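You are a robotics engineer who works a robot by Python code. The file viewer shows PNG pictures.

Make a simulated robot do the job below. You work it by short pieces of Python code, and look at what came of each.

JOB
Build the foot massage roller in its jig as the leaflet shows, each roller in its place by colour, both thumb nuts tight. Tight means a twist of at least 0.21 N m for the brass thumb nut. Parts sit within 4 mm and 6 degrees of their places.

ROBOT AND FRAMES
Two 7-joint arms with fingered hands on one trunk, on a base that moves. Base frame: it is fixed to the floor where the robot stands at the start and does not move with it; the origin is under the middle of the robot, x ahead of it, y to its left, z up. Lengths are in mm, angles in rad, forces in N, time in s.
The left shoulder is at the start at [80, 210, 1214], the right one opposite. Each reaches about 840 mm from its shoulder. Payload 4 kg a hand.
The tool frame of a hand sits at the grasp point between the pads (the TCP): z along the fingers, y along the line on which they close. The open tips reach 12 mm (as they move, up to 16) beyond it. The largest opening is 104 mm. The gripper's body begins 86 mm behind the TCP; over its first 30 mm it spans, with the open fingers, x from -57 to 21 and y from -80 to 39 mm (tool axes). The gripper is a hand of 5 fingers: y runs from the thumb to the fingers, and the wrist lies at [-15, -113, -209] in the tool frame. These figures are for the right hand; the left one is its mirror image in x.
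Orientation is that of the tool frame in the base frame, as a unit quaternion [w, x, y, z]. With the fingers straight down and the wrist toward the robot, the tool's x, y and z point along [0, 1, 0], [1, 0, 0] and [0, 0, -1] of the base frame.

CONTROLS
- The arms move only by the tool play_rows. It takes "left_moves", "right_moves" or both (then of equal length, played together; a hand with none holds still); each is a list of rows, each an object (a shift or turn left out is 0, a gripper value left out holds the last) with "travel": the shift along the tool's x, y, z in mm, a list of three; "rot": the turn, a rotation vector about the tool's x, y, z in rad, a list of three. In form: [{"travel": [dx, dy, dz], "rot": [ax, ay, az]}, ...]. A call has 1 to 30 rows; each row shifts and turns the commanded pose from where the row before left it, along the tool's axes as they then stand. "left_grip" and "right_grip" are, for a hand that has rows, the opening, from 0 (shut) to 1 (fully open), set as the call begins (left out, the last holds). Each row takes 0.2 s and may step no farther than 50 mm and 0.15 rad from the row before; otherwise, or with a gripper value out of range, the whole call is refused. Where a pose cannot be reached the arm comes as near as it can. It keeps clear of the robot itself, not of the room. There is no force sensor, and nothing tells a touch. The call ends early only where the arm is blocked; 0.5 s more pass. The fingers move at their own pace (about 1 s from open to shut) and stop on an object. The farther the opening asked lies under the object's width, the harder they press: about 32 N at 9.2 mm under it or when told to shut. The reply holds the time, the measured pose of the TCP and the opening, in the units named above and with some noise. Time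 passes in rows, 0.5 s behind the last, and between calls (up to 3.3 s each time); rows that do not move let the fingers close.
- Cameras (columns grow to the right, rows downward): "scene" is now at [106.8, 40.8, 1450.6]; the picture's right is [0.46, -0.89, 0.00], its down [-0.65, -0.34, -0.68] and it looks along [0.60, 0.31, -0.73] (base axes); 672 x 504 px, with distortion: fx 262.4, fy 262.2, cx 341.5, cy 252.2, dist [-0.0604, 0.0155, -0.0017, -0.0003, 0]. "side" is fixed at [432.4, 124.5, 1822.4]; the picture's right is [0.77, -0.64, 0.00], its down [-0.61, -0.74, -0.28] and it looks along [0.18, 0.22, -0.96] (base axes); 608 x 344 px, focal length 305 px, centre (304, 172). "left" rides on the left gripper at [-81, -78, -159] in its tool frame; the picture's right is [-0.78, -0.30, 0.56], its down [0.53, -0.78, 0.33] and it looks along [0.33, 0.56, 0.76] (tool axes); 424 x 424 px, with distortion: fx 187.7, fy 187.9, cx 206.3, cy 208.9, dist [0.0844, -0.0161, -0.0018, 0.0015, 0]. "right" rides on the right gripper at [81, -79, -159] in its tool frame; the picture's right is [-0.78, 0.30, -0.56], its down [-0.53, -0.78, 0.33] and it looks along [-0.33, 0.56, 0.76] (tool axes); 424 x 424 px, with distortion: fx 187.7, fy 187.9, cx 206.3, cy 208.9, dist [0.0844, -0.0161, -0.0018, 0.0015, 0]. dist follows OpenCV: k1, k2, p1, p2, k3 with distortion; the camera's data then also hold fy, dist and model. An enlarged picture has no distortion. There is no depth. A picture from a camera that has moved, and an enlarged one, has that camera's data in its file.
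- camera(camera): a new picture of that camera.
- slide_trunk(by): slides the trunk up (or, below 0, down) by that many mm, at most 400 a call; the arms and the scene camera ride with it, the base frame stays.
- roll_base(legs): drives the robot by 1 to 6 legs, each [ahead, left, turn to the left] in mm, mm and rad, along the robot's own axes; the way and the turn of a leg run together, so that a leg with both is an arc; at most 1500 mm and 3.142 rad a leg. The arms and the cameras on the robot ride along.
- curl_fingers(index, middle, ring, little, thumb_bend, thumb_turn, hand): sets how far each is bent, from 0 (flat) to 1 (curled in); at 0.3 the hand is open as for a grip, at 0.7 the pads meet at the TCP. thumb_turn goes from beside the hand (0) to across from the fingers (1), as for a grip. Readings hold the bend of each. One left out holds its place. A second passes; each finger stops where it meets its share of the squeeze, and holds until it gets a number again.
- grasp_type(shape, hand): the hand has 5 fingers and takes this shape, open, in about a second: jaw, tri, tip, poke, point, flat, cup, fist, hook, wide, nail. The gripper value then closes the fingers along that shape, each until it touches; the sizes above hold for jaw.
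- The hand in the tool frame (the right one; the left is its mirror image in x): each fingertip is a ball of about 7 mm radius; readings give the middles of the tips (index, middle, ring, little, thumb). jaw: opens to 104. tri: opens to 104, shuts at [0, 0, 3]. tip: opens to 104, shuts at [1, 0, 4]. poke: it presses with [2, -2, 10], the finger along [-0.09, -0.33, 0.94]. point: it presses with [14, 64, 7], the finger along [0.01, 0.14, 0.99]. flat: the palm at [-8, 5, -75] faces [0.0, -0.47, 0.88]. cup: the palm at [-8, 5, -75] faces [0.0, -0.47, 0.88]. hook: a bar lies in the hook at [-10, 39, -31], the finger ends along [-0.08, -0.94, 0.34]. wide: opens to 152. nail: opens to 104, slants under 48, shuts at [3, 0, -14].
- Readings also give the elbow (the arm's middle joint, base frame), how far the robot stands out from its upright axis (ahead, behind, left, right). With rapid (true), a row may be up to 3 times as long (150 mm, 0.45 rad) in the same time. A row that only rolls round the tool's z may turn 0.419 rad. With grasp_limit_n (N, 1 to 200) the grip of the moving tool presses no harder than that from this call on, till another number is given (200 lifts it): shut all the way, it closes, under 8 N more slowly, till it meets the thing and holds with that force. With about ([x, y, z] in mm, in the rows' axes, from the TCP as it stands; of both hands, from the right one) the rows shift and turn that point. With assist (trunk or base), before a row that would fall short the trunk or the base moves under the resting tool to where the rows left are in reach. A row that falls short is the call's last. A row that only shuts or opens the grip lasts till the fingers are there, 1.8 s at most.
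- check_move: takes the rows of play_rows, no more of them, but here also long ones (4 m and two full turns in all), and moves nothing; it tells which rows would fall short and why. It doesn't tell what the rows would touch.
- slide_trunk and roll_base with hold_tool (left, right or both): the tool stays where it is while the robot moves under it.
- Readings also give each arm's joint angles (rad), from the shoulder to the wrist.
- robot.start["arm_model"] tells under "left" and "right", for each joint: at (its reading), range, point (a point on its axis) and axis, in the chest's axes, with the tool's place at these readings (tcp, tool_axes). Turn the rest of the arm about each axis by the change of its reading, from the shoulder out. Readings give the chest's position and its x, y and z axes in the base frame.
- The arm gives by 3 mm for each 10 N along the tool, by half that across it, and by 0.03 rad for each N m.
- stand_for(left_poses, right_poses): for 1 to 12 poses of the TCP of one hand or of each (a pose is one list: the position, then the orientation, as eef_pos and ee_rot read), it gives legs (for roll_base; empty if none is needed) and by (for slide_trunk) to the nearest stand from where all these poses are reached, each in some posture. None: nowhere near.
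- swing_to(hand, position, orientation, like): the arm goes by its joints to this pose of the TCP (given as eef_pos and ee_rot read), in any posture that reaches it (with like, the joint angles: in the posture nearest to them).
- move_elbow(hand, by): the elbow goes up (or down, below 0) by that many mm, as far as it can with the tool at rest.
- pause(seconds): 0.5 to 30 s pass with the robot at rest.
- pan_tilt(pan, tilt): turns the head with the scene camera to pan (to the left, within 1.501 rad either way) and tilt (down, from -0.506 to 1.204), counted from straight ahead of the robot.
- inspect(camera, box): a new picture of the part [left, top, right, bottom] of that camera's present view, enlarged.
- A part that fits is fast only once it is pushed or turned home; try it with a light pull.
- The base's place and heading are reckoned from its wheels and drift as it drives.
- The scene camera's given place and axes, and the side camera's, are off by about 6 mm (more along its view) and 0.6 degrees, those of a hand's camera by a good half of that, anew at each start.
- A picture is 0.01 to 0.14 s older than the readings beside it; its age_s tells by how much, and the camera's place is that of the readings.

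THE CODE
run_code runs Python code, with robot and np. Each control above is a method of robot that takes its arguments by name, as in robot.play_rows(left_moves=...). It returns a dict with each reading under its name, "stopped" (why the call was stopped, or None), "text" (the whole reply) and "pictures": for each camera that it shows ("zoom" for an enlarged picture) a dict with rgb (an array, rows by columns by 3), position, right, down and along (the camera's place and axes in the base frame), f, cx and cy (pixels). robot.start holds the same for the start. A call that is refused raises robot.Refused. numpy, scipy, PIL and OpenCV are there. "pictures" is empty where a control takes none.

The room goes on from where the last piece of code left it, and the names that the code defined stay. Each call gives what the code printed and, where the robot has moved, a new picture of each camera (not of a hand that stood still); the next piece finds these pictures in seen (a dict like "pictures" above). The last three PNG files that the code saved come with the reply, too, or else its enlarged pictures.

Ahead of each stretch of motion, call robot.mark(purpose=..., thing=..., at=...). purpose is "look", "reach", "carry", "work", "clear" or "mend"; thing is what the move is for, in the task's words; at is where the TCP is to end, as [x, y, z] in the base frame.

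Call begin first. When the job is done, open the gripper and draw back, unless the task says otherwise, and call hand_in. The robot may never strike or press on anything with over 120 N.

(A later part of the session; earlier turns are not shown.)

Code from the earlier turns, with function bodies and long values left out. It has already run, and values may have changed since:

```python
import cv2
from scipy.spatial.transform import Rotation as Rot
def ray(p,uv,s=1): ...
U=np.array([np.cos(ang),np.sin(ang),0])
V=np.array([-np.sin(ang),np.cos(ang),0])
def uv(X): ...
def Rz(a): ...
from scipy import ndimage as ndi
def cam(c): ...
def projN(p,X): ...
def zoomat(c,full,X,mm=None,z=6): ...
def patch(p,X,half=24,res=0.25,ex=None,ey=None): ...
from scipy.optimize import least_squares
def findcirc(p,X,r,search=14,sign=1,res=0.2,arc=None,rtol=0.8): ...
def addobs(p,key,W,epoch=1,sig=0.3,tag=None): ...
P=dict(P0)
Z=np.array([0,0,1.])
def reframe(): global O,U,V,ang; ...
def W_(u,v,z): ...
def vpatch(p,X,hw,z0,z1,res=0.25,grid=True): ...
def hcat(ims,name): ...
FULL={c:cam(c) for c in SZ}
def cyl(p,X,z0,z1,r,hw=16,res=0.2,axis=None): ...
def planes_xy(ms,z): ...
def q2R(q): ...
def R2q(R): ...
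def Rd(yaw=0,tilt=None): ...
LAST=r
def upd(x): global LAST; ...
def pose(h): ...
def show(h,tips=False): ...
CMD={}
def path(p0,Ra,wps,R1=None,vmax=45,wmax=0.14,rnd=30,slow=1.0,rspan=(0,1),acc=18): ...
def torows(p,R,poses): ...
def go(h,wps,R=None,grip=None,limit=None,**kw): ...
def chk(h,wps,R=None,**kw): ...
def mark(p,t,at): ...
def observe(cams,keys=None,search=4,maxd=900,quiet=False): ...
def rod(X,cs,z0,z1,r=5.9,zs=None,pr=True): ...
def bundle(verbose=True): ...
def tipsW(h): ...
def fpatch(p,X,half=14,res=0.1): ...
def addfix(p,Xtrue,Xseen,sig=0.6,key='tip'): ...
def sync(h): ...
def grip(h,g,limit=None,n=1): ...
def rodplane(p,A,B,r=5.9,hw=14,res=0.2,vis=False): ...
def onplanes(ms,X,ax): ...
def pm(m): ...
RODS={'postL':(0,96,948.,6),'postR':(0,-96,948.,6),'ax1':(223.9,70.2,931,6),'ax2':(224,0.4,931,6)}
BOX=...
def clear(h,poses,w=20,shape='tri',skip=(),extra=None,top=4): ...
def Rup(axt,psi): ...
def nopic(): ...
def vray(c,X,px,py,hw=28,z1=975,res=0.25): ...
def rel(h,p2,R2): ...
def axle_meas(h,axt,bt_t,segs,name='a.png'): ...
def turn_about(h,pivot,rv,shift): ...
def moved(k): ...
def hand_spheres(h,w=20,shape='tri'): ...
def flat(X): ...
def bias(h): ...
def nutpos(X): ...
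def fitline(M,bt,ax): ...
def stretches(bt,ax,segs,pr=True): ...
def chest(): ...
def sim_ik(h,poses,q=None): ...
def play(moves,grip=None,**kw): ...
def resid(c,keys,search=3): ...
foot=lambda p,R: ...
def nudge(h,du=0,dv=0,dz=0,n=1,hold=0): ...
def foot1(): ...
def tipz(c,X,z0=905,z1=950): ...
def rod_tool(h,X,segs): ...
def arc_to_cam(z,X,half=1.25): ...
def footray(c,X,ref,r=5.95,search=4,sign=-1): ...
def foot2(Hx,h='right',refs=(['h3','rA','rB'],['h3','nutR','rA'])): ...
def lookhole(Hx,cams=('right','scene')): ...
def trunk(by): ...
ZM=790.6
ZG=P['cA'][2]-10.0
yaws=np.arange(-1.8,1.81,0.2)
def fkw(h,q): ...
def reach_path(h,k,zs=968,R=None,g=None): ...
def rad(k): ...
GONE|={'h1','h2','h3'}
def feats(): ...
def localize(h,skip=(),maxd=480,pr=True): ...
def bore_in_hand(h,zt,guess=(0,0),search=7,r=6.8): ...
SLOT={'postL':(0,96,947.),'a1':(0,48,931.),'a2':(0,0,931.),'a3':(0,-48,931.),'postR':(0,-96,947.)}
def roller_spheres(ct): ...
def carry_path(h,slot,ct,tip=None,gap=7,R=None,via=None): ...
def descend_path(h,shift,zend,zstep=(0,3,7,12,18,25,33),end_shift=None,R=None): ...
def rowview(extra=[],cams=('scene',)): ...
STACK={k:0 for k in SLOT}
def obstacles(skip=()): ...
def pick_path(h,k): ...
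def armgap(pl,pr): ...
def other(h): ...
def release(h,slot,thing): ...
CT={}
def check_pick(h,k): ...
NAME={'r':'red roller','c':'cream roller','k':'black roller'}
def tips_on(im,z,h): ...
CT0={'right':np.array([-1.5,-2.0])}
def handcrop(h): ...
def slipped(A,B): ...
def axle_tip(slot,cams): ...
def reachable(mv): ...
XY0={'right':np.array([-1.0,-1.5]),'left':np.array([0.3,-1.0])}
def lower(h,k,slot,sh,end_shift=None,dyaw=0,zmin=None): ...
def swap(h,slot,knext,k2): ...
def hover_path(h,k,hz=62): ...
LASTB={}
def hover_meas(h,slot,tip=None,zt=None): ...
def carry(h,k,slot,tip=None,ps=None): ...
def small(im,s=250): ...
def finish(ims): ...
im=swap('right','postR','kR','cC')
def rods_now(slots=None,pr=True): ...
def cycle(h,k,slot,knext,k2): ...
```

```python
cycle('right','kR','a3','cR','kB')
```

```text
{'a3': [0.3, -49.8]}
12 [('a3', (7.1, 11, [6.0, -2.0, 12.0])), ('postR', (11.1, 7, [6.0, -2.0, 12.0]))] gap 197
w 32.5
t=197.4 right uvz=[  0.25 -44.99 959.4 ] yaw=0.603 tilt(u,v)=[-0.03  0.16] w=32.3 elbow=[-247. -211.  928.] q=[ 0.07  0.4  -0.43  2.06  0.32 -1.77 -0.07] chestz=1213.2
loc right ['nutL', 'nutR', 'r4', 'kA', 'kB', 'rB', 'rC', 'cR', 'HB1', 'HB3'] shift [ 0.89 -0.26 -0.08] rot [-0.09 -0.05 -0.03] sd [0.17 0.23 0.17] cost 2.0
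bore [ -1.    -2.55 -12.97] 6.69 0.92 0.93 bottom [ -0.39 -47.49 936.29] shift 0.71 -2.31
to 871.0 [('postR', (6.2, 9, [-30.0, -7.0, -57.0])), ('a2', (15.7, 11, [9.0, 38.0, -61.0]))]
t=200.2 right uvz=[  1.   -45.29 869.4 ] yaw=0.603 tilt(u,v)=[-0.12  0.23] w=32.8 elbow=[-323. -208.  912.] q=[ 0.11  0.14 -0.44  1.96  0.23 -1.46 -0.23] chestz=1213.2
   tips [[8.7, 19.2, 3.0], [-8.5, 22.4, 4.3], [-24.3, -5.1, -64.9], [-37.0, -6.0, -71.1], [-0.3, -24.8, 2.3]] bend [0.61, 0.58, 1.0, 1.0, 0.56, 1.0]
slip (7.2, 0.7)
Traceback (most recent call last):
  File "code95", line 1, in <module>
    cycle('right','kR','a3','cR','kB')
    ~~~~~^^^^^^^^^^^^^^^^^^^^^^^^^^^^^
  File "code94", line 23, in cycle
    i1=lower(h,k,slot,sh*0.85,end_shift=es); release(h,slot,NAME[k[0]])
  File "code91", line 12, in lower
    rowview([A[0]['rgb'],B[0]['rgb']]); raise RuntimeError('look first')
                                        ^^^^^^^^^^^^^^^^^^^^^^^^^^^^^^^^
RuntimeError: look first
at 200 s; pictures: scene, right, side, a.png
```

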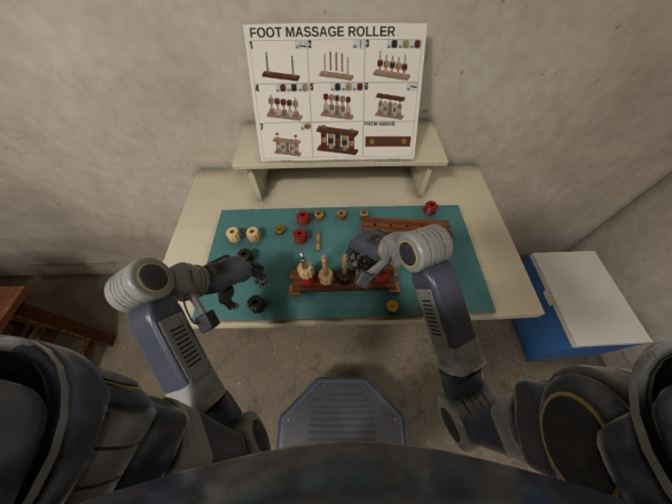

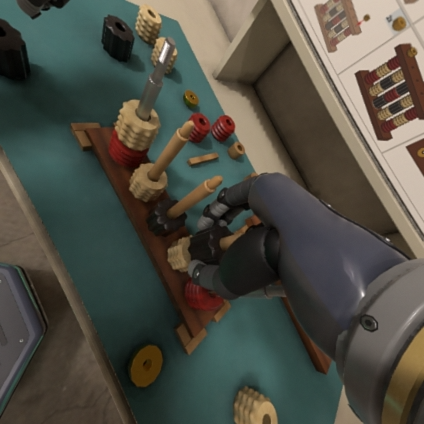

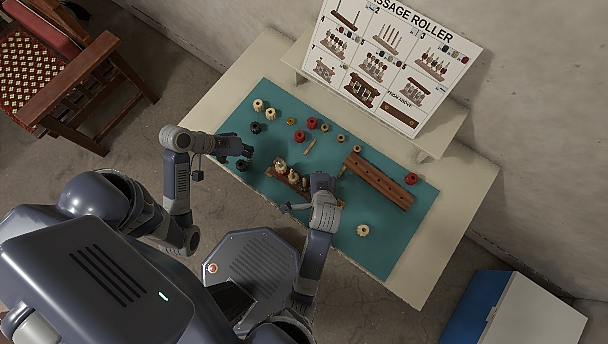

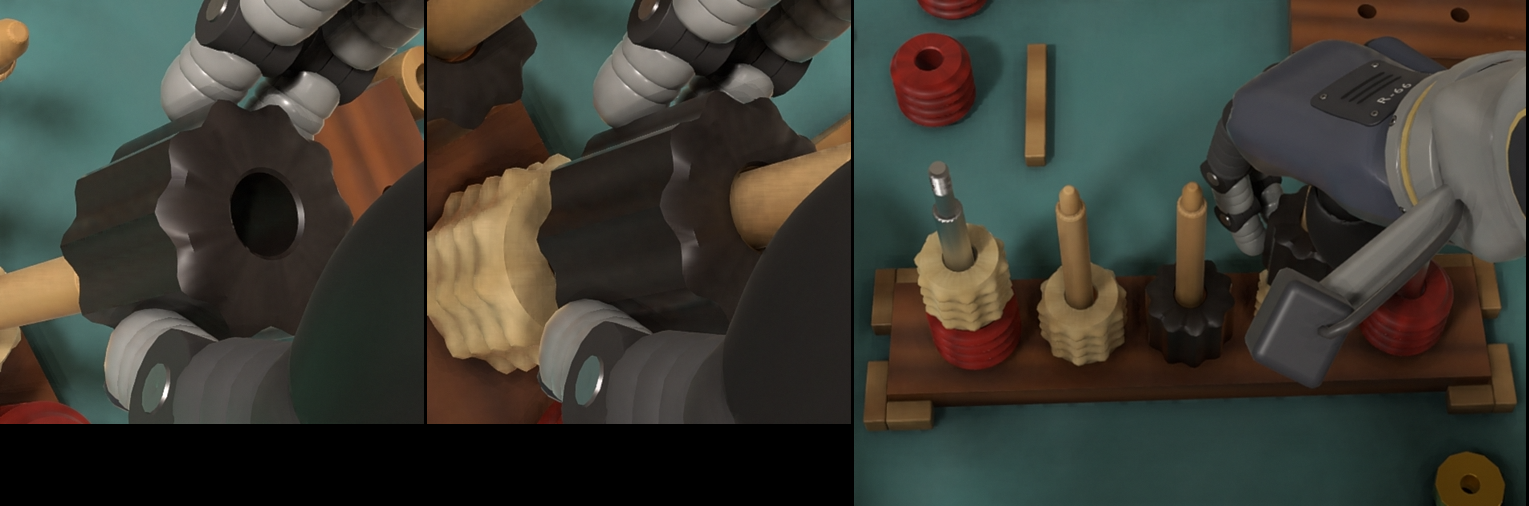

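```python
def lower(h,k,slot,sh,end_shift=None,zmin=None):
    n=STACK[slot]; zrest=807+36*(n+1)+CT[h][2]+0.8; zend=max(zrest,SLOT[slot][2]-60) if zmin is None else max(zrest,zmin)
    A=handcrop(h); ps=descend_path(h,sh,zend+bias(h)[2]*0.5,end_shift=end_shift)
    while True:
        cl=clear(h,ps,40,skip=('table',slot,'st_'+slot),top=2)
        if cl[0][1][0]>2.5 or zend>SLOT[slot][2]-25: break
        zend+=5; ps=descend_path(h,sh,zend+bias(h)[2]*0.5,end_shift=end_shift)
    print('to',round(zend,1),cl); assert cl[0][1][0]>1.5
    mark('work',NAME[k[0]]+' onto its axle',ps[-1][0]); play({h:ps},grasp_limit_n=10); show(h)
    B=handcrop(h); s=slipped(A,B); print('slip',s)
    if not 28<LAST[h+'_grip_width']<38 or s[0]>8.5 or s[1]<0.4 or abs(bias(h)[2])>4.5:
        rowview([A[0]['rgb'],B[0]['rgb']]); raise RuntimeError('look first')
    return B[0]['rgb']
release('right','a3','black roller')
im=swap('right','a3','cR','kB'); finish([im])
```

```text
[('postR', (6.2, 0, [-30.0, -7.0, -57.0])), ('a2', (18.6, 0, [9.0, 35.0, 3.0]))] [('base', (47.3, 3, [-9.0, 44.0, -12.0])), ('st_postL', (64.4, 2, [-9.0, 49.0, -48.0]))] gap 190
t=204.3 left uvz=[-66.28 222.97 816.5 ] yaw=-0.701 tilt(u,v)=[-0.29  0.15] w=55.3 elbow=[-374.  140.  925.] q=[ 1.31 -0.26 -0.72  2.04  0.44 -1.64 -1.21] chestz=1214.3
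loc left [] shift [0. 0. 0.] rot [0. 0. 0.] sd [1.3 1.3 1.3] cost 0.0
roller in tool [ 0.75  0.5  -9.78]
bore [ 0.11  2.53 -9.78] r 6.77 score 0.94 inl 0.9
at 204 s; pictures: scene, right, left, side, a.png
```

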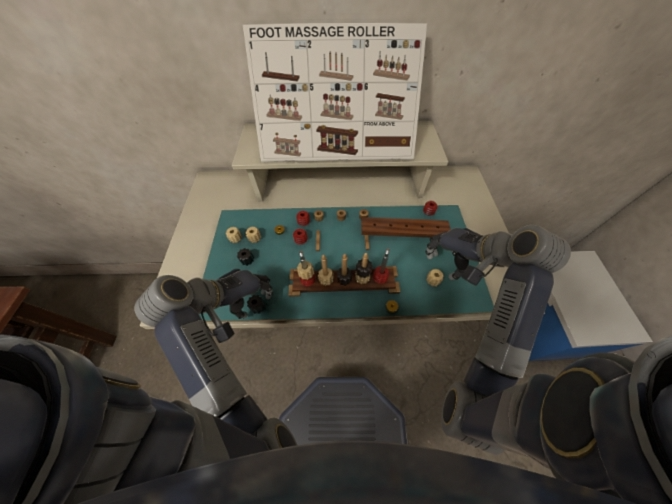

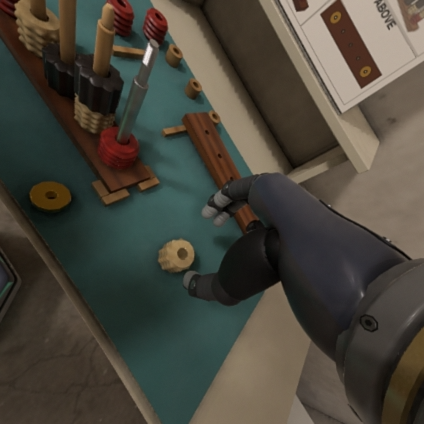

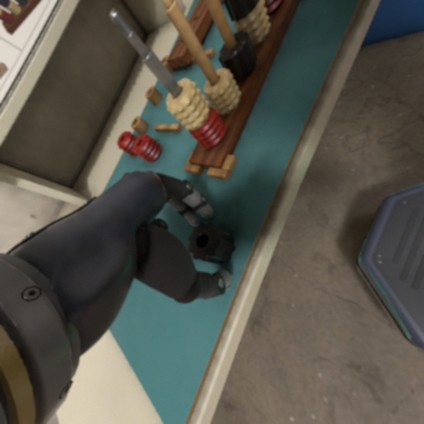

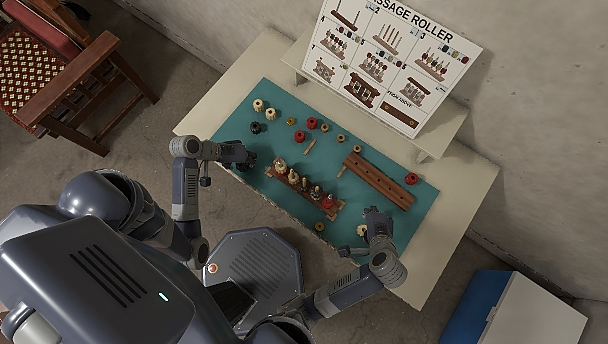

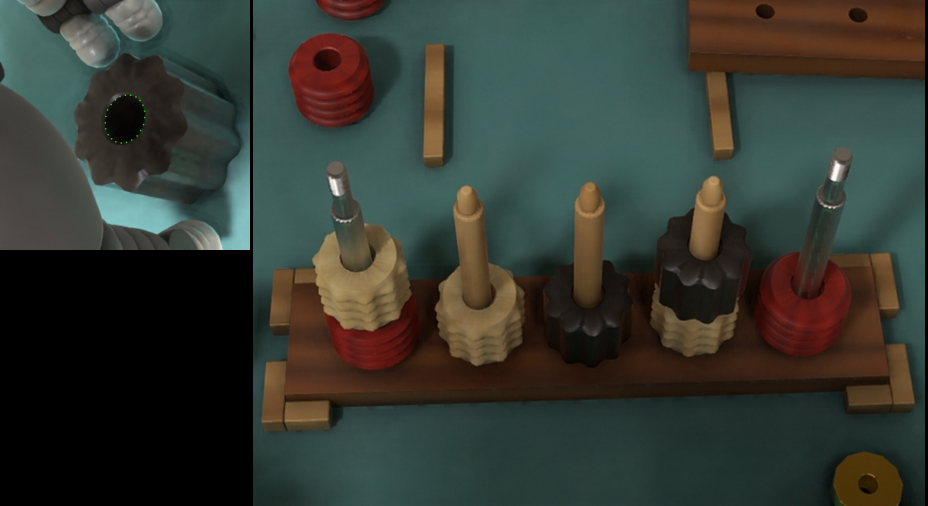

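```python
cycle('left','kB','a1','rB','cR')
```

```text
{'a1': [0.1, 47.9]}
11 [('a1', (7.2, 10, [5.0, -9.0, 15.0])), ('postL', (13.0, 6, [5.0, 6.0, 15.0]))] gap 192
w 32.9
t=208.6 left uvz=[ -0.6   45.55 964.6 ] yaw=-0.604 tilt(u,v)=[-0.22 -0.08] w=32.7 elbow=[-191.  307.  965.] q=[ 0.47  0.62 -1.    2.08  0.48 -1.69  0.29] chestz=1214.0
loc left ['r1', 'r2', 'r3', 'cB', 'kA', 'cR', 'HB1', 'HB3'] shift [-1.51  0.06  0.05] rot [-0.04  0.03  0.1 ] sd [0.22 0.4  0.21] cost 2.5
bore [ 3.43 -0.12 -9.78] 6.67 0.89 0.86 bottom [ -0.39  48.45 938.41] shift 0.51 -0.58
to 871.0 [('postL', (6.5, 11, [30.0, -7.0, -57.0])), ('st_postL', (11.5, 11, [-0.0, -32.0, -6.0]))]
t=211.4 left uvz=[  0.05  48.79 871.3 ] yaw=-0.604 tilt(u,v)=[-0.22 -0.08] w=30.5 elbow=[-283.  287.  925.] q=[ 0.7   0.29 -1.2   1.97  0.27 -1.41  0.05] chestz=1214.5
slip (1.7, 0.83)
[('postL', (6.5, 0, [30.0, -7.0, -57.0])), ('st_postL', (13.5, 0, [-0.0, -35.0, 3.0]))] [('base', (70.3, 3, [9.0, 44.0, -12.0])), ('rail', (85.9, 3, [-9.0, 49.0, -20.0]))] gap 178
t=216.1 right uvz=[  -2.91 -239.35  814.8 ] yaw=0.505 tilt(u,v)=[0.14 0.18] w=55.7 elbow=[-355. -193.  915.] q=[ 0.52  0.04 -0.12  1.84  0.51 -1.46 -0.87] chestz=1214.3
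loc right ['r1', 'r2', 'r3'] shift [-0.44  0.41 -0.38] rot [0.02 0.02 0.01] sd [0.71 0.45 0.57] cost 0.4
roller in tool [ -2.04  -2.53 -11.91]
bore [ -1.85  -2.71 -11.91] r 6.8 score 0.67 inl 0.64
at 216 s; pictures: scene, right, left, side, a.png
```

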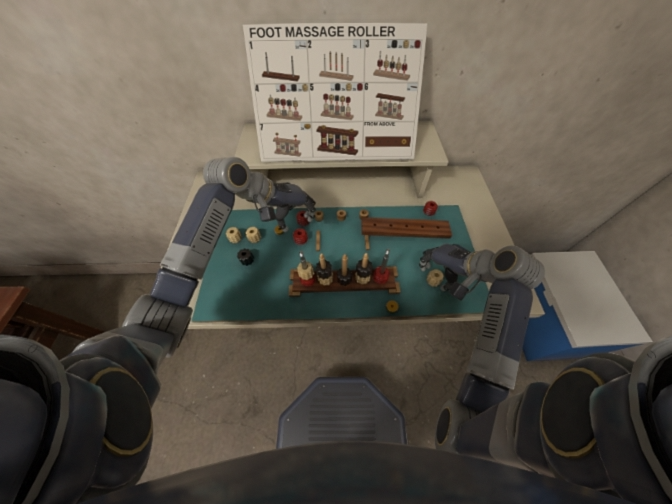

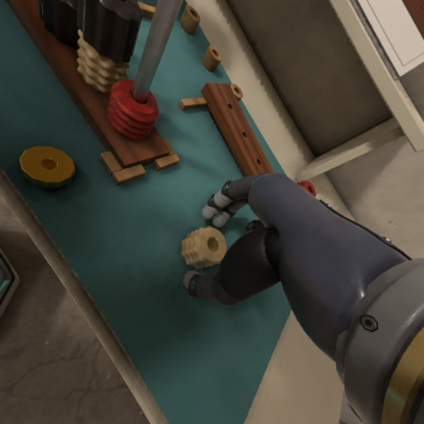

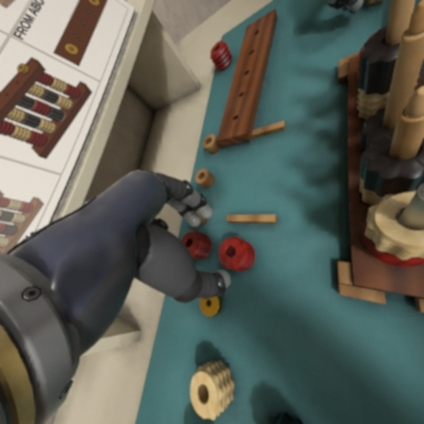

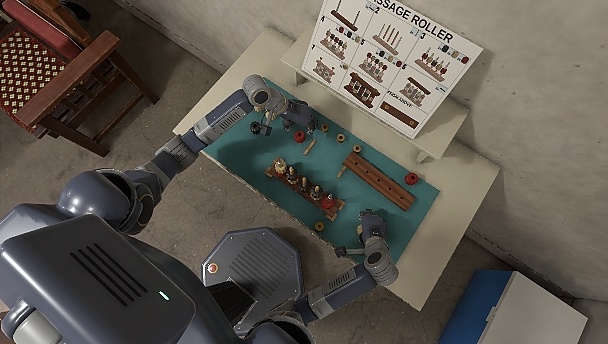

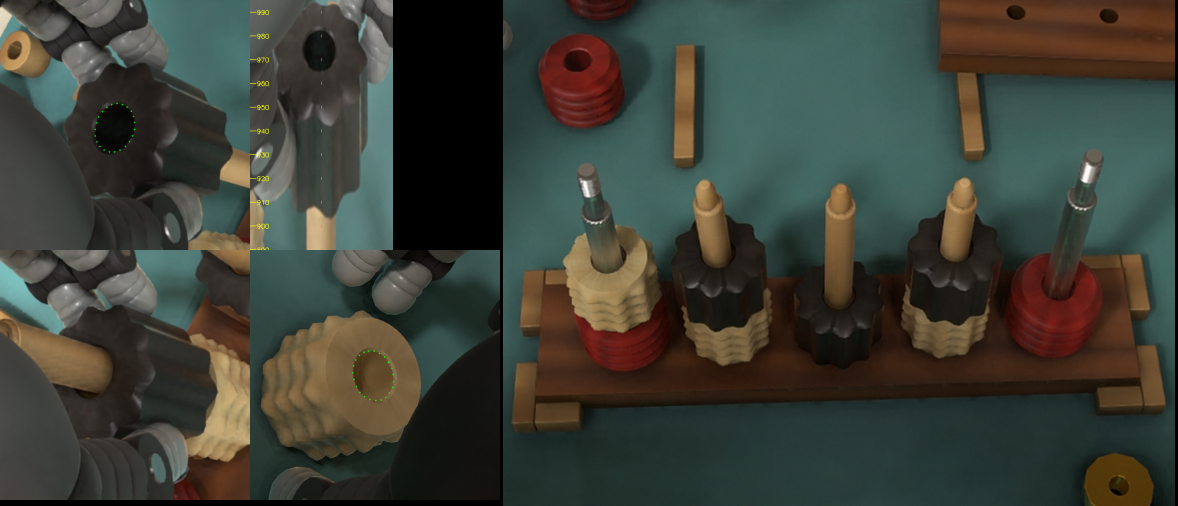

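```python
ims=[]
for c,zc in [('scene',788),('side',788),('scene',960),('side',960)]:
    X=W_(275,-275,zc); FULL[c]=cam(c); z=zoomat(c,FULL[c],X,mm=70); im=patch(z,X,60,0.4)
    for k in range(-40,41,20):
        cv2.putText(im,str(275-k),(2,int((k+60)/0.4)+4),0,0.35,(255,255,0),1); cv2.putText(im,str(-275-k),(int((k+60)/0.4)-14,295),0,0.35,(255,255,0),1); cv2.line(im,(int((k+60)/0.4),275),(int((k+60)/0.4),285),(255,255,0),1)
    ims.append((255*(im/255.)**(1/1.3)).astype(np.uint8))
hcat(ims,'a.png'); print(uv(P['rD']),uv(P['r5']),uv(P['r1']))
```

```text
[ 240.49 -282.98  826.31] [ 164.77 -289.61  808.25] [173.83 -97.98 816.01]
at 216 s; pictures: a.png
```

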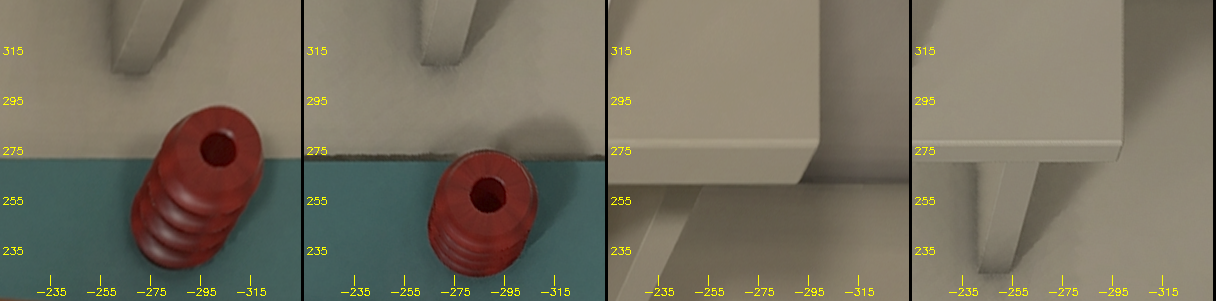

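```python
BOX['shelf']=(277.5,430,-300,300,944,960); BOX['legR']=(308,430,-279,-261,780,945); BOX['legL']=(308,430,261,279,780,945)
BOX['rail']=(141,204,-190,-55,ZM,818); BOX['rail2']=(134,197,-333,-190,ZM,812.5)
def Rl_(yaw,lean): return Rd(yaw)@Rot.from_rotvec([-lean,0,0]).as_matrix()
def spline(keys,n):
    from scipy.interpolate import PchipInterpolator
    K=np.array(keys,float); s=np.r_[0,np.cumsum(np.linalg.norm(np.diff(K[:,:3],axis=0),axis=1)+60*np.linalg.norm(np.diff(K[:,3:],axis=0),axis=1))]
    t=np.linspace(0,1,n+1)[1:]; t=0.5*t+0.5*(3*t*t-2*t**3); Y=PchipInterpolator(s,K)(t*s[-1])
    return [(W_(*y[:3]),Rl_(y[3],y[4])) for y in Y]
uD,vD,_=uv(P['rD'])
for yw in (-0.3,0,0.3,0.5):
    e=np.array([np.cos(yw),np.sin(yw)]); q=lambda d,z,l:[uD-d*e[0],vD-d*e[1],z,yw,l]
    ent=spline([q(45,885,0.15),q(30,852,0.25),q(8,839,0.25),q(0,824,0.1),q(0,ZG,0)],24)
    ex=spline([q(0,ZG,0),q(8,828,0),q(24,842,0),q(40,875,0),q(45,920,0)],20)
    print(yw,clear('right',ent,56,skip=('table',),top=3),'\n    ',clear('right',ex,35,skip=('table','rD'),extra=roller_spheres([-2,-2,-11]),top=3), [x[1] for x in sim_ik('right',ent[::6]+[ent[-1]])])
nopic()
```

```text
-0.3 [('rail2', (2.6, 23, [0.0, -35.0, 3.0])), ('rD', (6.6, 19, [0.0, -35.0, 3.0])), ('legR', (10.6, 23, [9.0, 49.0, -48.0]))] 
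     [('rail2', (6.3, 5, [-7.0, -10.0, 14.0])), ('shelf', (12.9, 1, [-6.0, 8.0, -100.0])), ('legR', (16.8, 0, [9.0, 43.0, -48.0]))] [True, True, True, True, True]
0 [('rail2', (1.0, 23, [0.0, -35.0, 3.0])), ('rD', (6.6, 19, [0.0, -35.0, 3.0])), ('legR', (8.5, 23, [9.0, 49.0, -48.0]))] 
     [('rail2', (6.7, 5, [2.0, -10.0, 14.0])), ('shelf', (11.2, 1, [-6.0, 8.0, -100.0])), ('legR', (16.5, 0, [9.0, 43.0, -48.0]))] [True, True, True, True, True]
0.3 [('rail2', (2.6, 23, [0.0, -35.0, 3.0])), ('rD', (6.6, 19, [0.0, -35.0, 3.0])), ('legR', (8.0, 23, [-9.0, 49.0, -48.0]))] 
     [('shelf', (7.0, 1, [-31.0, 8.0, -100.0])), ('rail2', (7.2, 5, [2.0, -10.0, 14.0])), ('legR', (15.7, 0, [-9.0, 43.0, -48.0]))] [True, True, True, True, True]
0.5 [('rail2', (4.7, 23, [0.0, -40.0, -6.0])), ('shelf', (5.0, 22, [-31.0, 8.0, -100.0])), ('rD', (6.6, 19, [0.0, -35.0, 3.0]))] 
     [('shelf', (2.0, 2, [-31.0, 8.0, -100.0])), ('rail2', (8.7, 5, [2.0, -10.0, 14.0])), ('legR', (17.2, 0, [-9.0, 43.0, -48.0]))] [True, True, True, True, True]
at 216 s; pictures: a.png
```

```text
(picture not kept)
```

```python
yw=0.05; eD=np.array([np.cos(yw),np.sin(yw)]); qD=lambda d,z,l:[uD-d*eD[0],vD-d*eD[1],z,yw,l]
def away_path(h,g,R,zs=974):
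    c0,Rc=CMD[h]; d=np.linalg.norm(flat(g-c0)); e=flat(g-c0)/d
    wp=[np.r_[c0[:2],zs+14],np.r_[(c0+e*min(d*0.6,110))[:2],zs+4],g]; L0=zs-c0[2]
    return path(c0,Rc,wp,R,rspan=(L0/(L0+d+40),0.95),vmax=46,acc=18,slow=1.3,rnd=26)
def cycle(h,k,slot,knext,k2):
    tip=rods_now([slot])[slot]
    assert np.linalg.norm(tip-W_(*SLOT[slot]))<(2.5 if slot[0]=='p' else 12)
    sh=carry(h,k,slot,tip); es=flat(W_(*SLOT[slot])-tip) if slot[0]=='a' else None
    i1=lower(h,k,slot,sh*0.85,end_shift=es); release(h,slot,NAME[k[0]])
    im=swap(h,slot,knext if isinstance(knext,str) else away_path(h,*knext),k2); finish(LASTB['im']+[i1,im])
WAITD=(W_(*qD(45,885,0.15)[:3]),Rl_(yw,0.15))
cycle('right','cR','postR',WAITD,'rB')
```

```text
{'postR': [0.6, -95.9]}
10 [('postR', (6.2, 9, [2.0, -10.0, 13.0])), ('a3', (37.1, 9, [2.0, 5.0, 13.0]))] gap 171
w 33.3
t=220.6 right uvz=[ -0.22 -91.31 977.9 ] yaw=0.599 tilt(u,v)=[-0.19  0.13] w=30.1 elbow=[-240. -223.  936.] q=[ 0.18  0.44 -0.36  2.11  0.43 -1.87 -0.17] chestz=1214.7
loc right ['nutR', 'rB', 'HB2'] shift [ 0.12  0.12 -0.4 ] rot [ 0.    0.01 -0.05] sd [0.34 0.44 0.54] cost 0.4
bore [ -7.8   -2.64 -11.91] 6.26 0.75 0.49 bottom [  2.03 -99.06 953.38] shift -1.39 3.16
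Traceback (most recent call last):
  File "code100", line 13, in <module>
    cycle('right','cR','postR',WAITD,'rB')
    ~~~~~^^^^^^^^^^^^^^^^^^^^^^^^^^^^^^^^^
  File "code100", line 9, in cycle
    sh=carry(h,k,slot,tip); es=flat(W_(*SLOT[slot])-tip) if slot[0]=='a' else None
  File "code92", line 32, in carry
    return hover_meas(h,slot,tip)
  File "code92", line 16, in hover_meas
    if not ok or np.linalg.norm(sh)>6.5: raise RuntimeError('look first')
                                         ^^^^^^^^^^^^^^^^^^^^^^^^^^^^^^^^
RuntimeError: look first
at 221 s; pictures: scene, right, side, a.png
```

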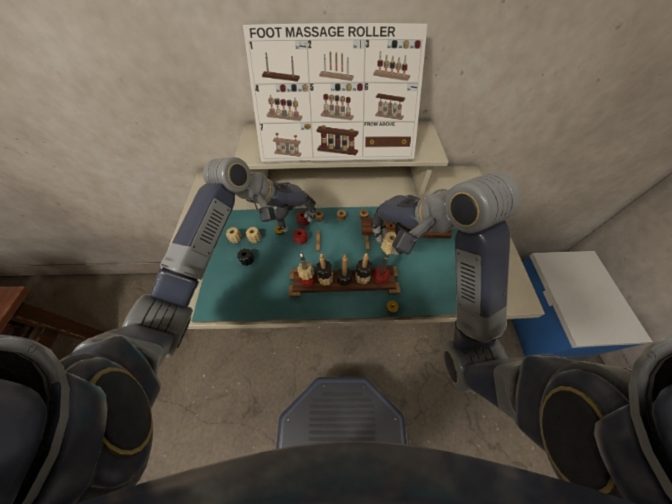

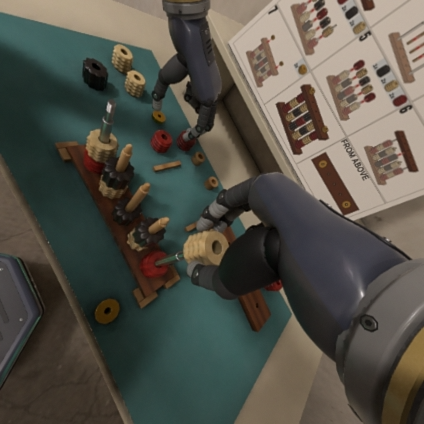

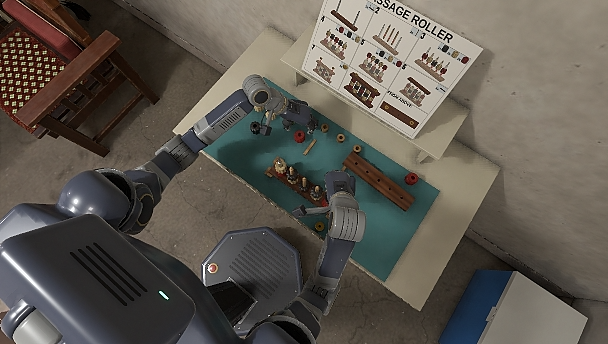

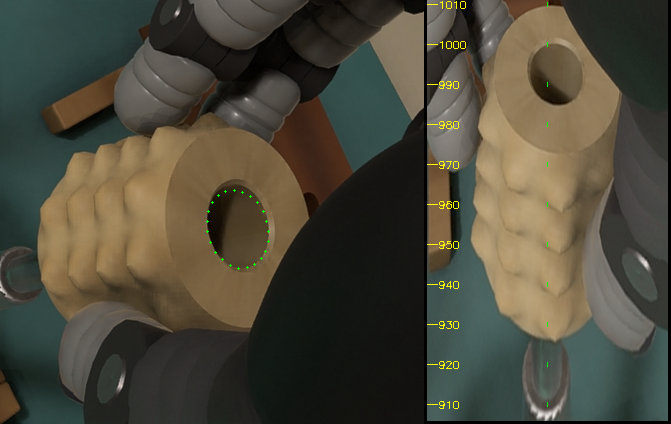

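```python
def basis(n):
    n=n/np.linalg.norm(n); e1=np.cross(V,n);e1/=np.linalg.norm(e1); return e1,np.cross(n,e1),n
def edge_pts(z,C,n,r,win,sign=0,th=None):
    e1,e2,n=basis(n); g=ndi.gaussian_filter(z['rgb'].astype(np.float32),(1,1,0)); out=[]
    th=np.linspace(0,2*np.pi,90,endpoint=False) if th is None else th; rs=np.arange(-win,win+.01,0.05)
    for t in th:
        X=C+np.outer(r+rs,e1*np.cos(t)+e2*np.sin(t)); m=projN(z,X)
        pr=np.stack([ndi.map_coordinates(g[...,c],[m[:,1],m[:,0]],order=1) for c in range(3)],1)
        d=np.gradient(ndi.gaussian_filter1d(pr,2,axis=0),axis=0); d=np.linalg.norm(d,axis=1) if sign==0 else sign*d.sum(1); k=d.argmax()
        if 0<k<len(rs)-1 and d[k]>0.25: out.append(m[k])
    return np.array(out)
def fit_circles(views,C,n,radii,wins=(2.5,1.2,0.6),prior=None,pr=True):
    for win in wins:
        E=[(z,r_,[ray(z,m) for m in edge_pts(z,C,n,r_,win,sg)],w) for z,w in views for r_,sg in radii]
        e1,e2,n0=basis(n)
        def res(x):
            c=C+x[:3]; nn=n0+x[3]*e1+x[4]*e2; nn/=np.linalg.norm(nn); out=[]
            for z,r_,rays,w in E:
                if not rays: continue
                o=rays[0][0]; d=np.array([q[1] for q in rays]); X=o+d*(((c-o)@nn)/(d@nn))[:,None]; out.append(w*(np.linalg.norm(X-c,axis=1)-r_))
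            return np.concatenate(out+[x[:3]*0.02]+([prior(c,nn)] if prior else []))
        f=least_squares(res,np.zeros(5),loss='cauchy',f_scale=0.12,x_scale=[1,1,1,.05,.05]); C=C+f.x[:3]; n=n0+f.x[3]*e1+f.x[4]*e2; n/=np.linalg.norm(n)
    if pr: print('circle fit',uv(C),'tilt',round(n@U,3),round(n@V,3),'inl',round(np.mean(np.abs(f.fun)<0.2),2),len(f.fun))
    return C,n
def drawc(z,C,n,rs,im=None):
    im=z['rgb'].copy() if im is None else im; e1,e2,n=basis(n)
    for r_ in rs:
        for t in np.linspace(0,6.28,40): cv2.circle(im,tuple(projN(z,C+r_*(e1*np.cos(t)+e2*np.sin(t))).round().astype(int).tolist()),1,(0,255,0),-1)
    return im
def truecam(z,h,loc):
    p,R=pose(h); D=loc[1]@R.T; q=dict(z); q['position']=loc[0]+D@(z['position']-p)
    for k in('right','down','along'): q[k]=D@z[k]
    return q
FULL['scene']=cam('scene'); zs_=zoomat('scene',FULL['scene'],P['cB'],mm=24); f=findcirc(zs_,P['cB'],15.5,2,sign=-1,rtol=2); print('top radius',f['r'],f['inl'])
loc=localize('right'); p,R=pose('right'); C0=loc[0]+loc[1]@np.array([-7.8,-2.0,-11.9])
zh=truecam(zoomat('right',FULL['right'],C0,mm=30),'right',loc); zs_=zoomat('scene',FULL['scene'],C0-15*Z,mm=30)
n0=Z+loc[1]@np.array([-0.17,0.03,0])
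C,n=fit_circles([(zh,1)],C0,n0,[(f['r'],0),(6.8,1)])
hcat([drawc(zh,C-36*n,n,[15.5],drawc(zh,C,n,[f['r'],6.8])),drawc(zs_,C-36*n,n,[15.5],drawc(zs_,C,n,[f['r'],6.8]))],'a.png'); print('bottom',uv(C-36*n),'tool',loc[1].T@(C-loc[0]),loc[1].T@n); show('right',True)
```

```text
top radius 16.060568076856967 0.8055555555555556
loc right ['nutR', 'rB', 'HB2'] shift [ 0.12  0.12 -0.4 ] rot [ 0.    0.01 -0.05] sd [0.34 0.44 0.54] cost 0.4
circle fit [  3.51 -99.04 988.15] tilt 0.047 -0.119 inl 0.61 165
bottom [  1.8  -94.75 952.45] tool [ -8.48  -1.46 -10.68] [-0.12 -0.03 -0.99]
t=220.6 right uvz=[ -0.22 -91.31 977.9 ] yaw=0.599 tilt(u,v)=[-0.19  0.13] w=30.1 elbow=[-240. -223.  936.] q=[ 0.18  0.44 -0.36  2.11  0.43 -1.87 -0.17] chestz=1214.7
   tips [[8.9, 18.1, 4.2], [-9.0, 21.5, 4.7], [-24.4, -5.9, -65.2], [-37.5, -6.3, -70.6], [-0.9, -25.7, 2.9]] bend [0.62, 0.59, 1.0, 1.0, 0.56, 1.0]
at 221 s; pictures: a.png
```

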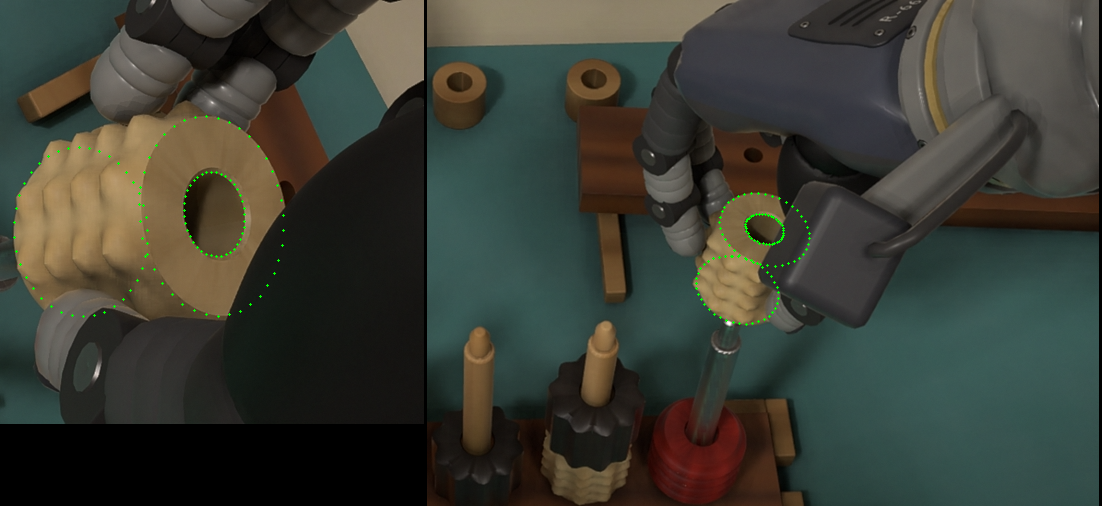

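```python
def upright_lower(h,k,slot,C,n,tip,zend):
    bw=C-36*n; a,b=turn_about(h,bw,np.cross(n,Z),flat(tip-bw)); p0,R0_=CMD[h]
    pre=path(p0,R0_,[a],b,wmax=0.065,acc=6,vmax=6); sv=CMD[h]; CMD[h]=(a,b)
    ps=pre+descend_path(h,np.zeros(3),zend,end_shift=flat(W_(*SLOT[slot])-tip) if slot[0]=='a' else None)[1:]; CMD[h]=sv
    cl=clear(h,ps,36,skip=('table',slot,'st_'+slot),top=2); print(len(ps),cl); assert cl[0][1][0]>1.5 and reachable({h:ps})
    A=handcrop(h); mark('work',NAME[k[0]]+' onto its axle',ps[-1][0]); play({h:ps}); show(h,True)
    B=handcrop(h); rowview([A[0]['rgb'],B[0]['rgb']])
upright_lower('right','cR','postR',C,n,W_(0.6,-95.9,947),906)
```

```text
12 [('a3', (12.1, 9, [9.0, 30.0, -5.0])), ('st_a3', (15.9, 11, [9.0, 25.0, 3.0]))]
t=223.5 right uvz=[  0.03 -89.2  904.  ] yaw=0.600 tilt(u,v)=[ 2.64 -6.77] w=29.5 elbow=[-312. -214.  919.] q=[ 0.19  0.18 -0.47  2.07  0.17 -1.61 -0.3 ] chestz=1214.2
   tips [[9.0, 14.9, 3.5], [-9.1, 20.7, 2.7], [-25.7, -5.0, -64.5], [-36.0, -6.0, -70.9], [2.5, -26.0, 3.1]] bend [0.65, 0.6, 1.0, 1.0, 0.57, 1.0]
at 223 s; pictures: scene, right, side, a.png
```

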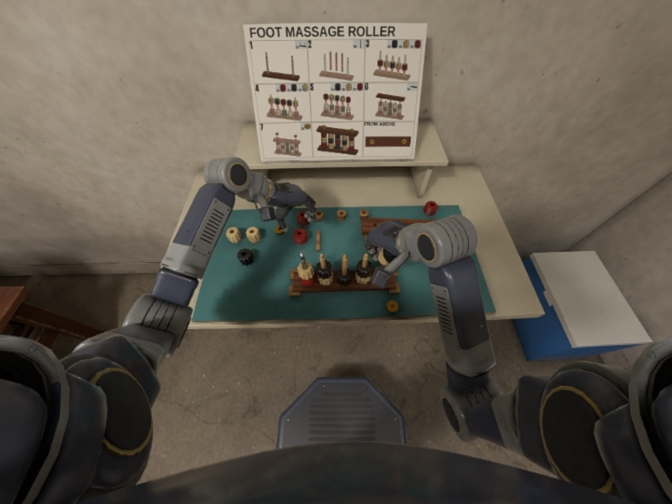

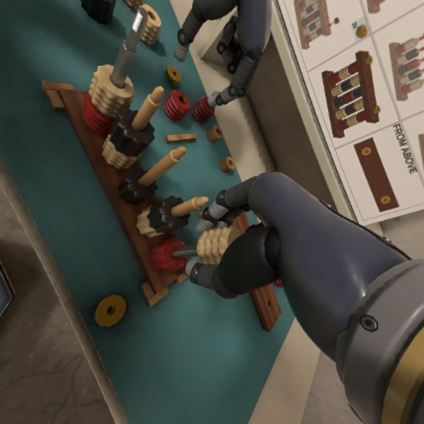

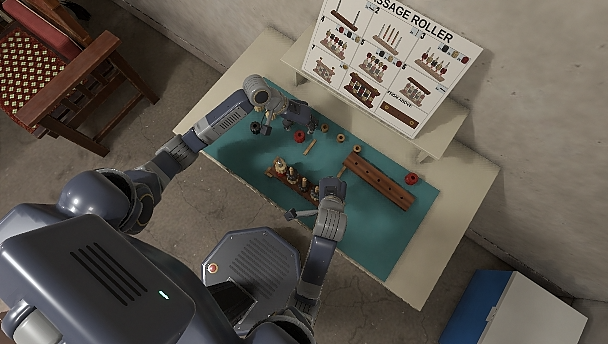

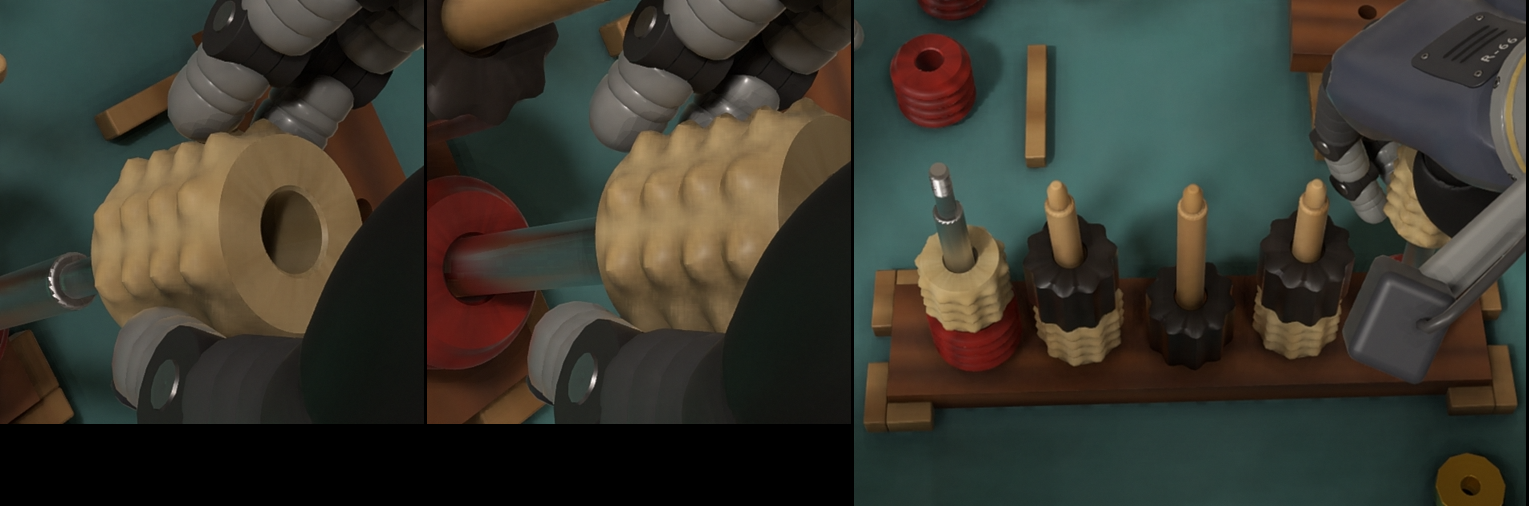

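```python
release('right','postR','cream roller')
im=swap('right','postR',away_path('right',*WAITD),'rB'); show('right'); finish([im])
```

```text
[('a3', (14.8, 0, [9.0, 35.0, 3.0])), ('shelf', (30.5, 10, [-9.0, 49.0, -48.0]))] [('rC', (17.5, 3, [9.0, 44.0, -12.0])), ('postL', (36.7, 3, [-86.0, -87.0, -170.0]))] gap 162
t=228.3 left uvz=[140.98 122.78 817.7 ] yaw=-0.994 tilt(u,v)=[ 0.02 -0.11] w=55.7 elbow=[-192.  326.  970.] q=[ 0.55  0.66 -0.87  1.25  0.92 -1.2  -0.75] chestz=1214.2
loc left ['nutL', 'r1', 'HB2', 'HB3'] shift [-0.33  1.46 -0.02] rot [0.   0.02 0.04] sd [0.28 0.25 0.35] cost 2.1
roller in tool [ 0.17  1.68 -8.62]
bore [ 0.22  1.75 -8.62] r 6.73 score 0.8 inl 0.74
t=228.3 right uvz=[ 195.98 -284.05  883.3 ] yaw=0.047 tilt(u,v)=[8.67 0.55] w=56.8 elbow=[-217. -253.  949.] q=[ 0.36  0.55 -0.17  1.4   0.3  -1.16 -0.26] chestz=1214.2
at 228 s; pictures: scene, right, left, side, a.png
```

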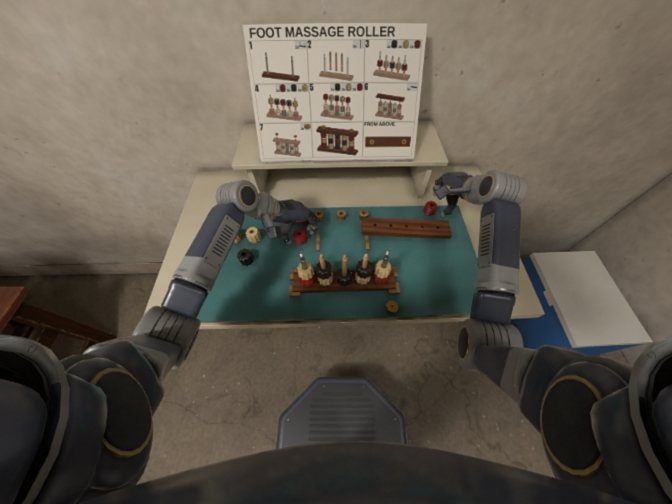

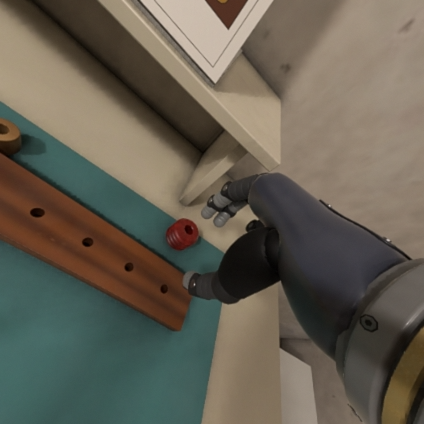

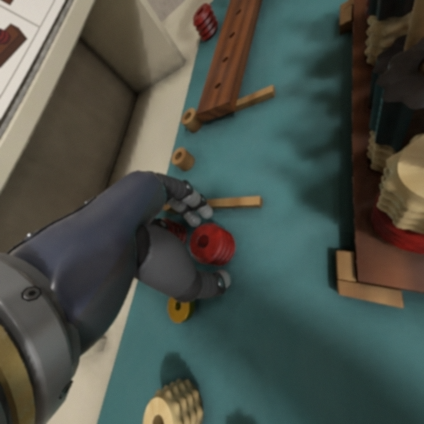

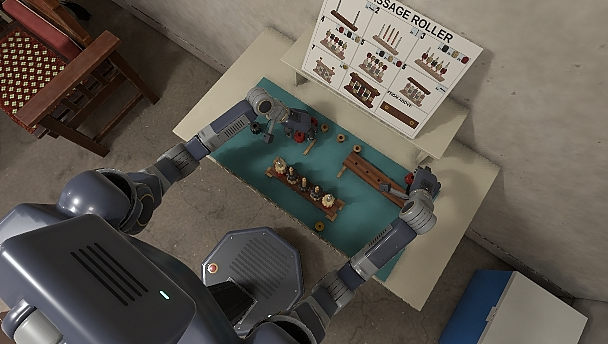

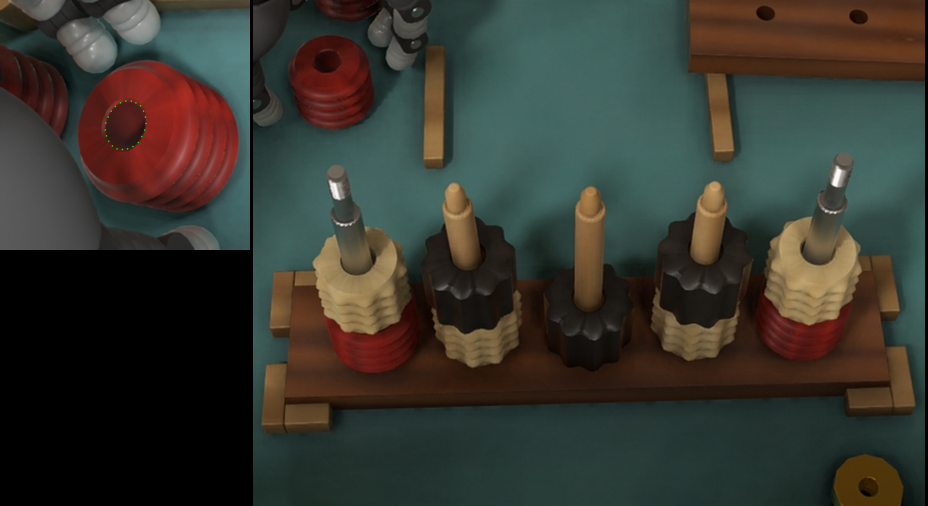

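```python
for i,v in ((1,70),(2,0),(3,-70)): RODS['hold%d'%i]=(224.8,v,813,14)
print('      ',' '.join('%4.1f'%y for y in yaws))
for k,sk in (('rC',('rB',)),('cB',('rB','rC')),('kA',('rB','rC','cB')),('cA',('rB','rC','cB','kA'))):
    print(k,' ',' '.join('%4d'%min(99,clear('left',[(flat(P[k])+(ZG+dz)*Z,Rd(y)) for dz in (0,15,30,50,75,110)],56,skip=(k,'table')+sk,top=1)[0][1][0]) for y in yaws))
tip=rods_now()['a2']
sh=carry('left','rB','a2',tip)
i1=lower('left','rB','a2',sh*0.85,end_shift=flat(W_(*SLOT['a2'])-tip)); release('left','a2','red roller'); finish(LASTB['im']+[i1,i1])
```

```text
-1.8 -1.6 -1.4 -1.2 -1.0 -0.8 -0.6 -0.4 -0.2 -0.0  0.2  0.4  0.6  0.8  1.0  1.2  1.4  1.6  1.8
rC    -12   -6   -6   -5   -6   -4    1    8    8    9    8    9   12   17   16    4   -7  -26  -41
cB     -7  -10   -7   -3    3   12   12    6    3    4    8   15   11    2   -5   -8   -9   -8  -10
kA     37   46   45   42   39   37   37   37   28   20   15   14   15   14   17   23   32   41   49
cA     67   66   67   66   68   72   69   66   67   66   67   72   78   87   74   52   32   16    5
postR seen by 1 [np.float64(-0.09298328006107806)]
{'postL': [0.0, 96.2], 'a1': [2.8, 52.6], 'a2': [-0.8, -0.3], 'a3': [0.5, -48.5], 'postR': [0.0, -95.9]}
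11 [('a2', (7.1, 10, [5.0, 6.0, 16.0])), ('rC', (19.7, 0, [9.0, 32.0, -5.0]))] gap 137
w 32.1
t=233.2 left uvz=[ -0.54  -2.67 965.8 ] yaw=-0.607 tilt(u,v)=[-0.04  0.11] w=31.7 elbow=[-164.  287.  976.] q=[ 0.28  0.69 -1.01  2.    0.43 -1.68  0.43] chestz=1214.0
loc left ['nutL', 'nutR', 'r1', 'r2', 'r3', 'r4', 'kA'] shift [-0.65  1.3   0.3 ] rot [-0.03 -0.01  0.01] sd [0.26 0.32 0.31] cost 1.9
bore [-0.29  0.95 -8.62] 6.77 0.91 0.9 bottom [ -0.6   -2.12 938.72] shift -0.24 1.82
to 871.2 [('st_a3', (3.8, 11, [-9.0, 27.0, 3.0])), ('a1', (4.4, 11, [30.0, -7.0, -57.0]))]
t=236.1 left uvz=[  0.87  -0.46 871.4 ] yaw=-0.597 tilt(u,v)=[-0.04  0.11] w=30.0 elbow=[-241.  290.  936.] q=[ 0.48  0.4  -1.2   1.9   0.23 -1.4   0.29] chestz=1214.3
slip (2.9, 0.46)
at 238 s; pictures: scene, left, side, a.png
```

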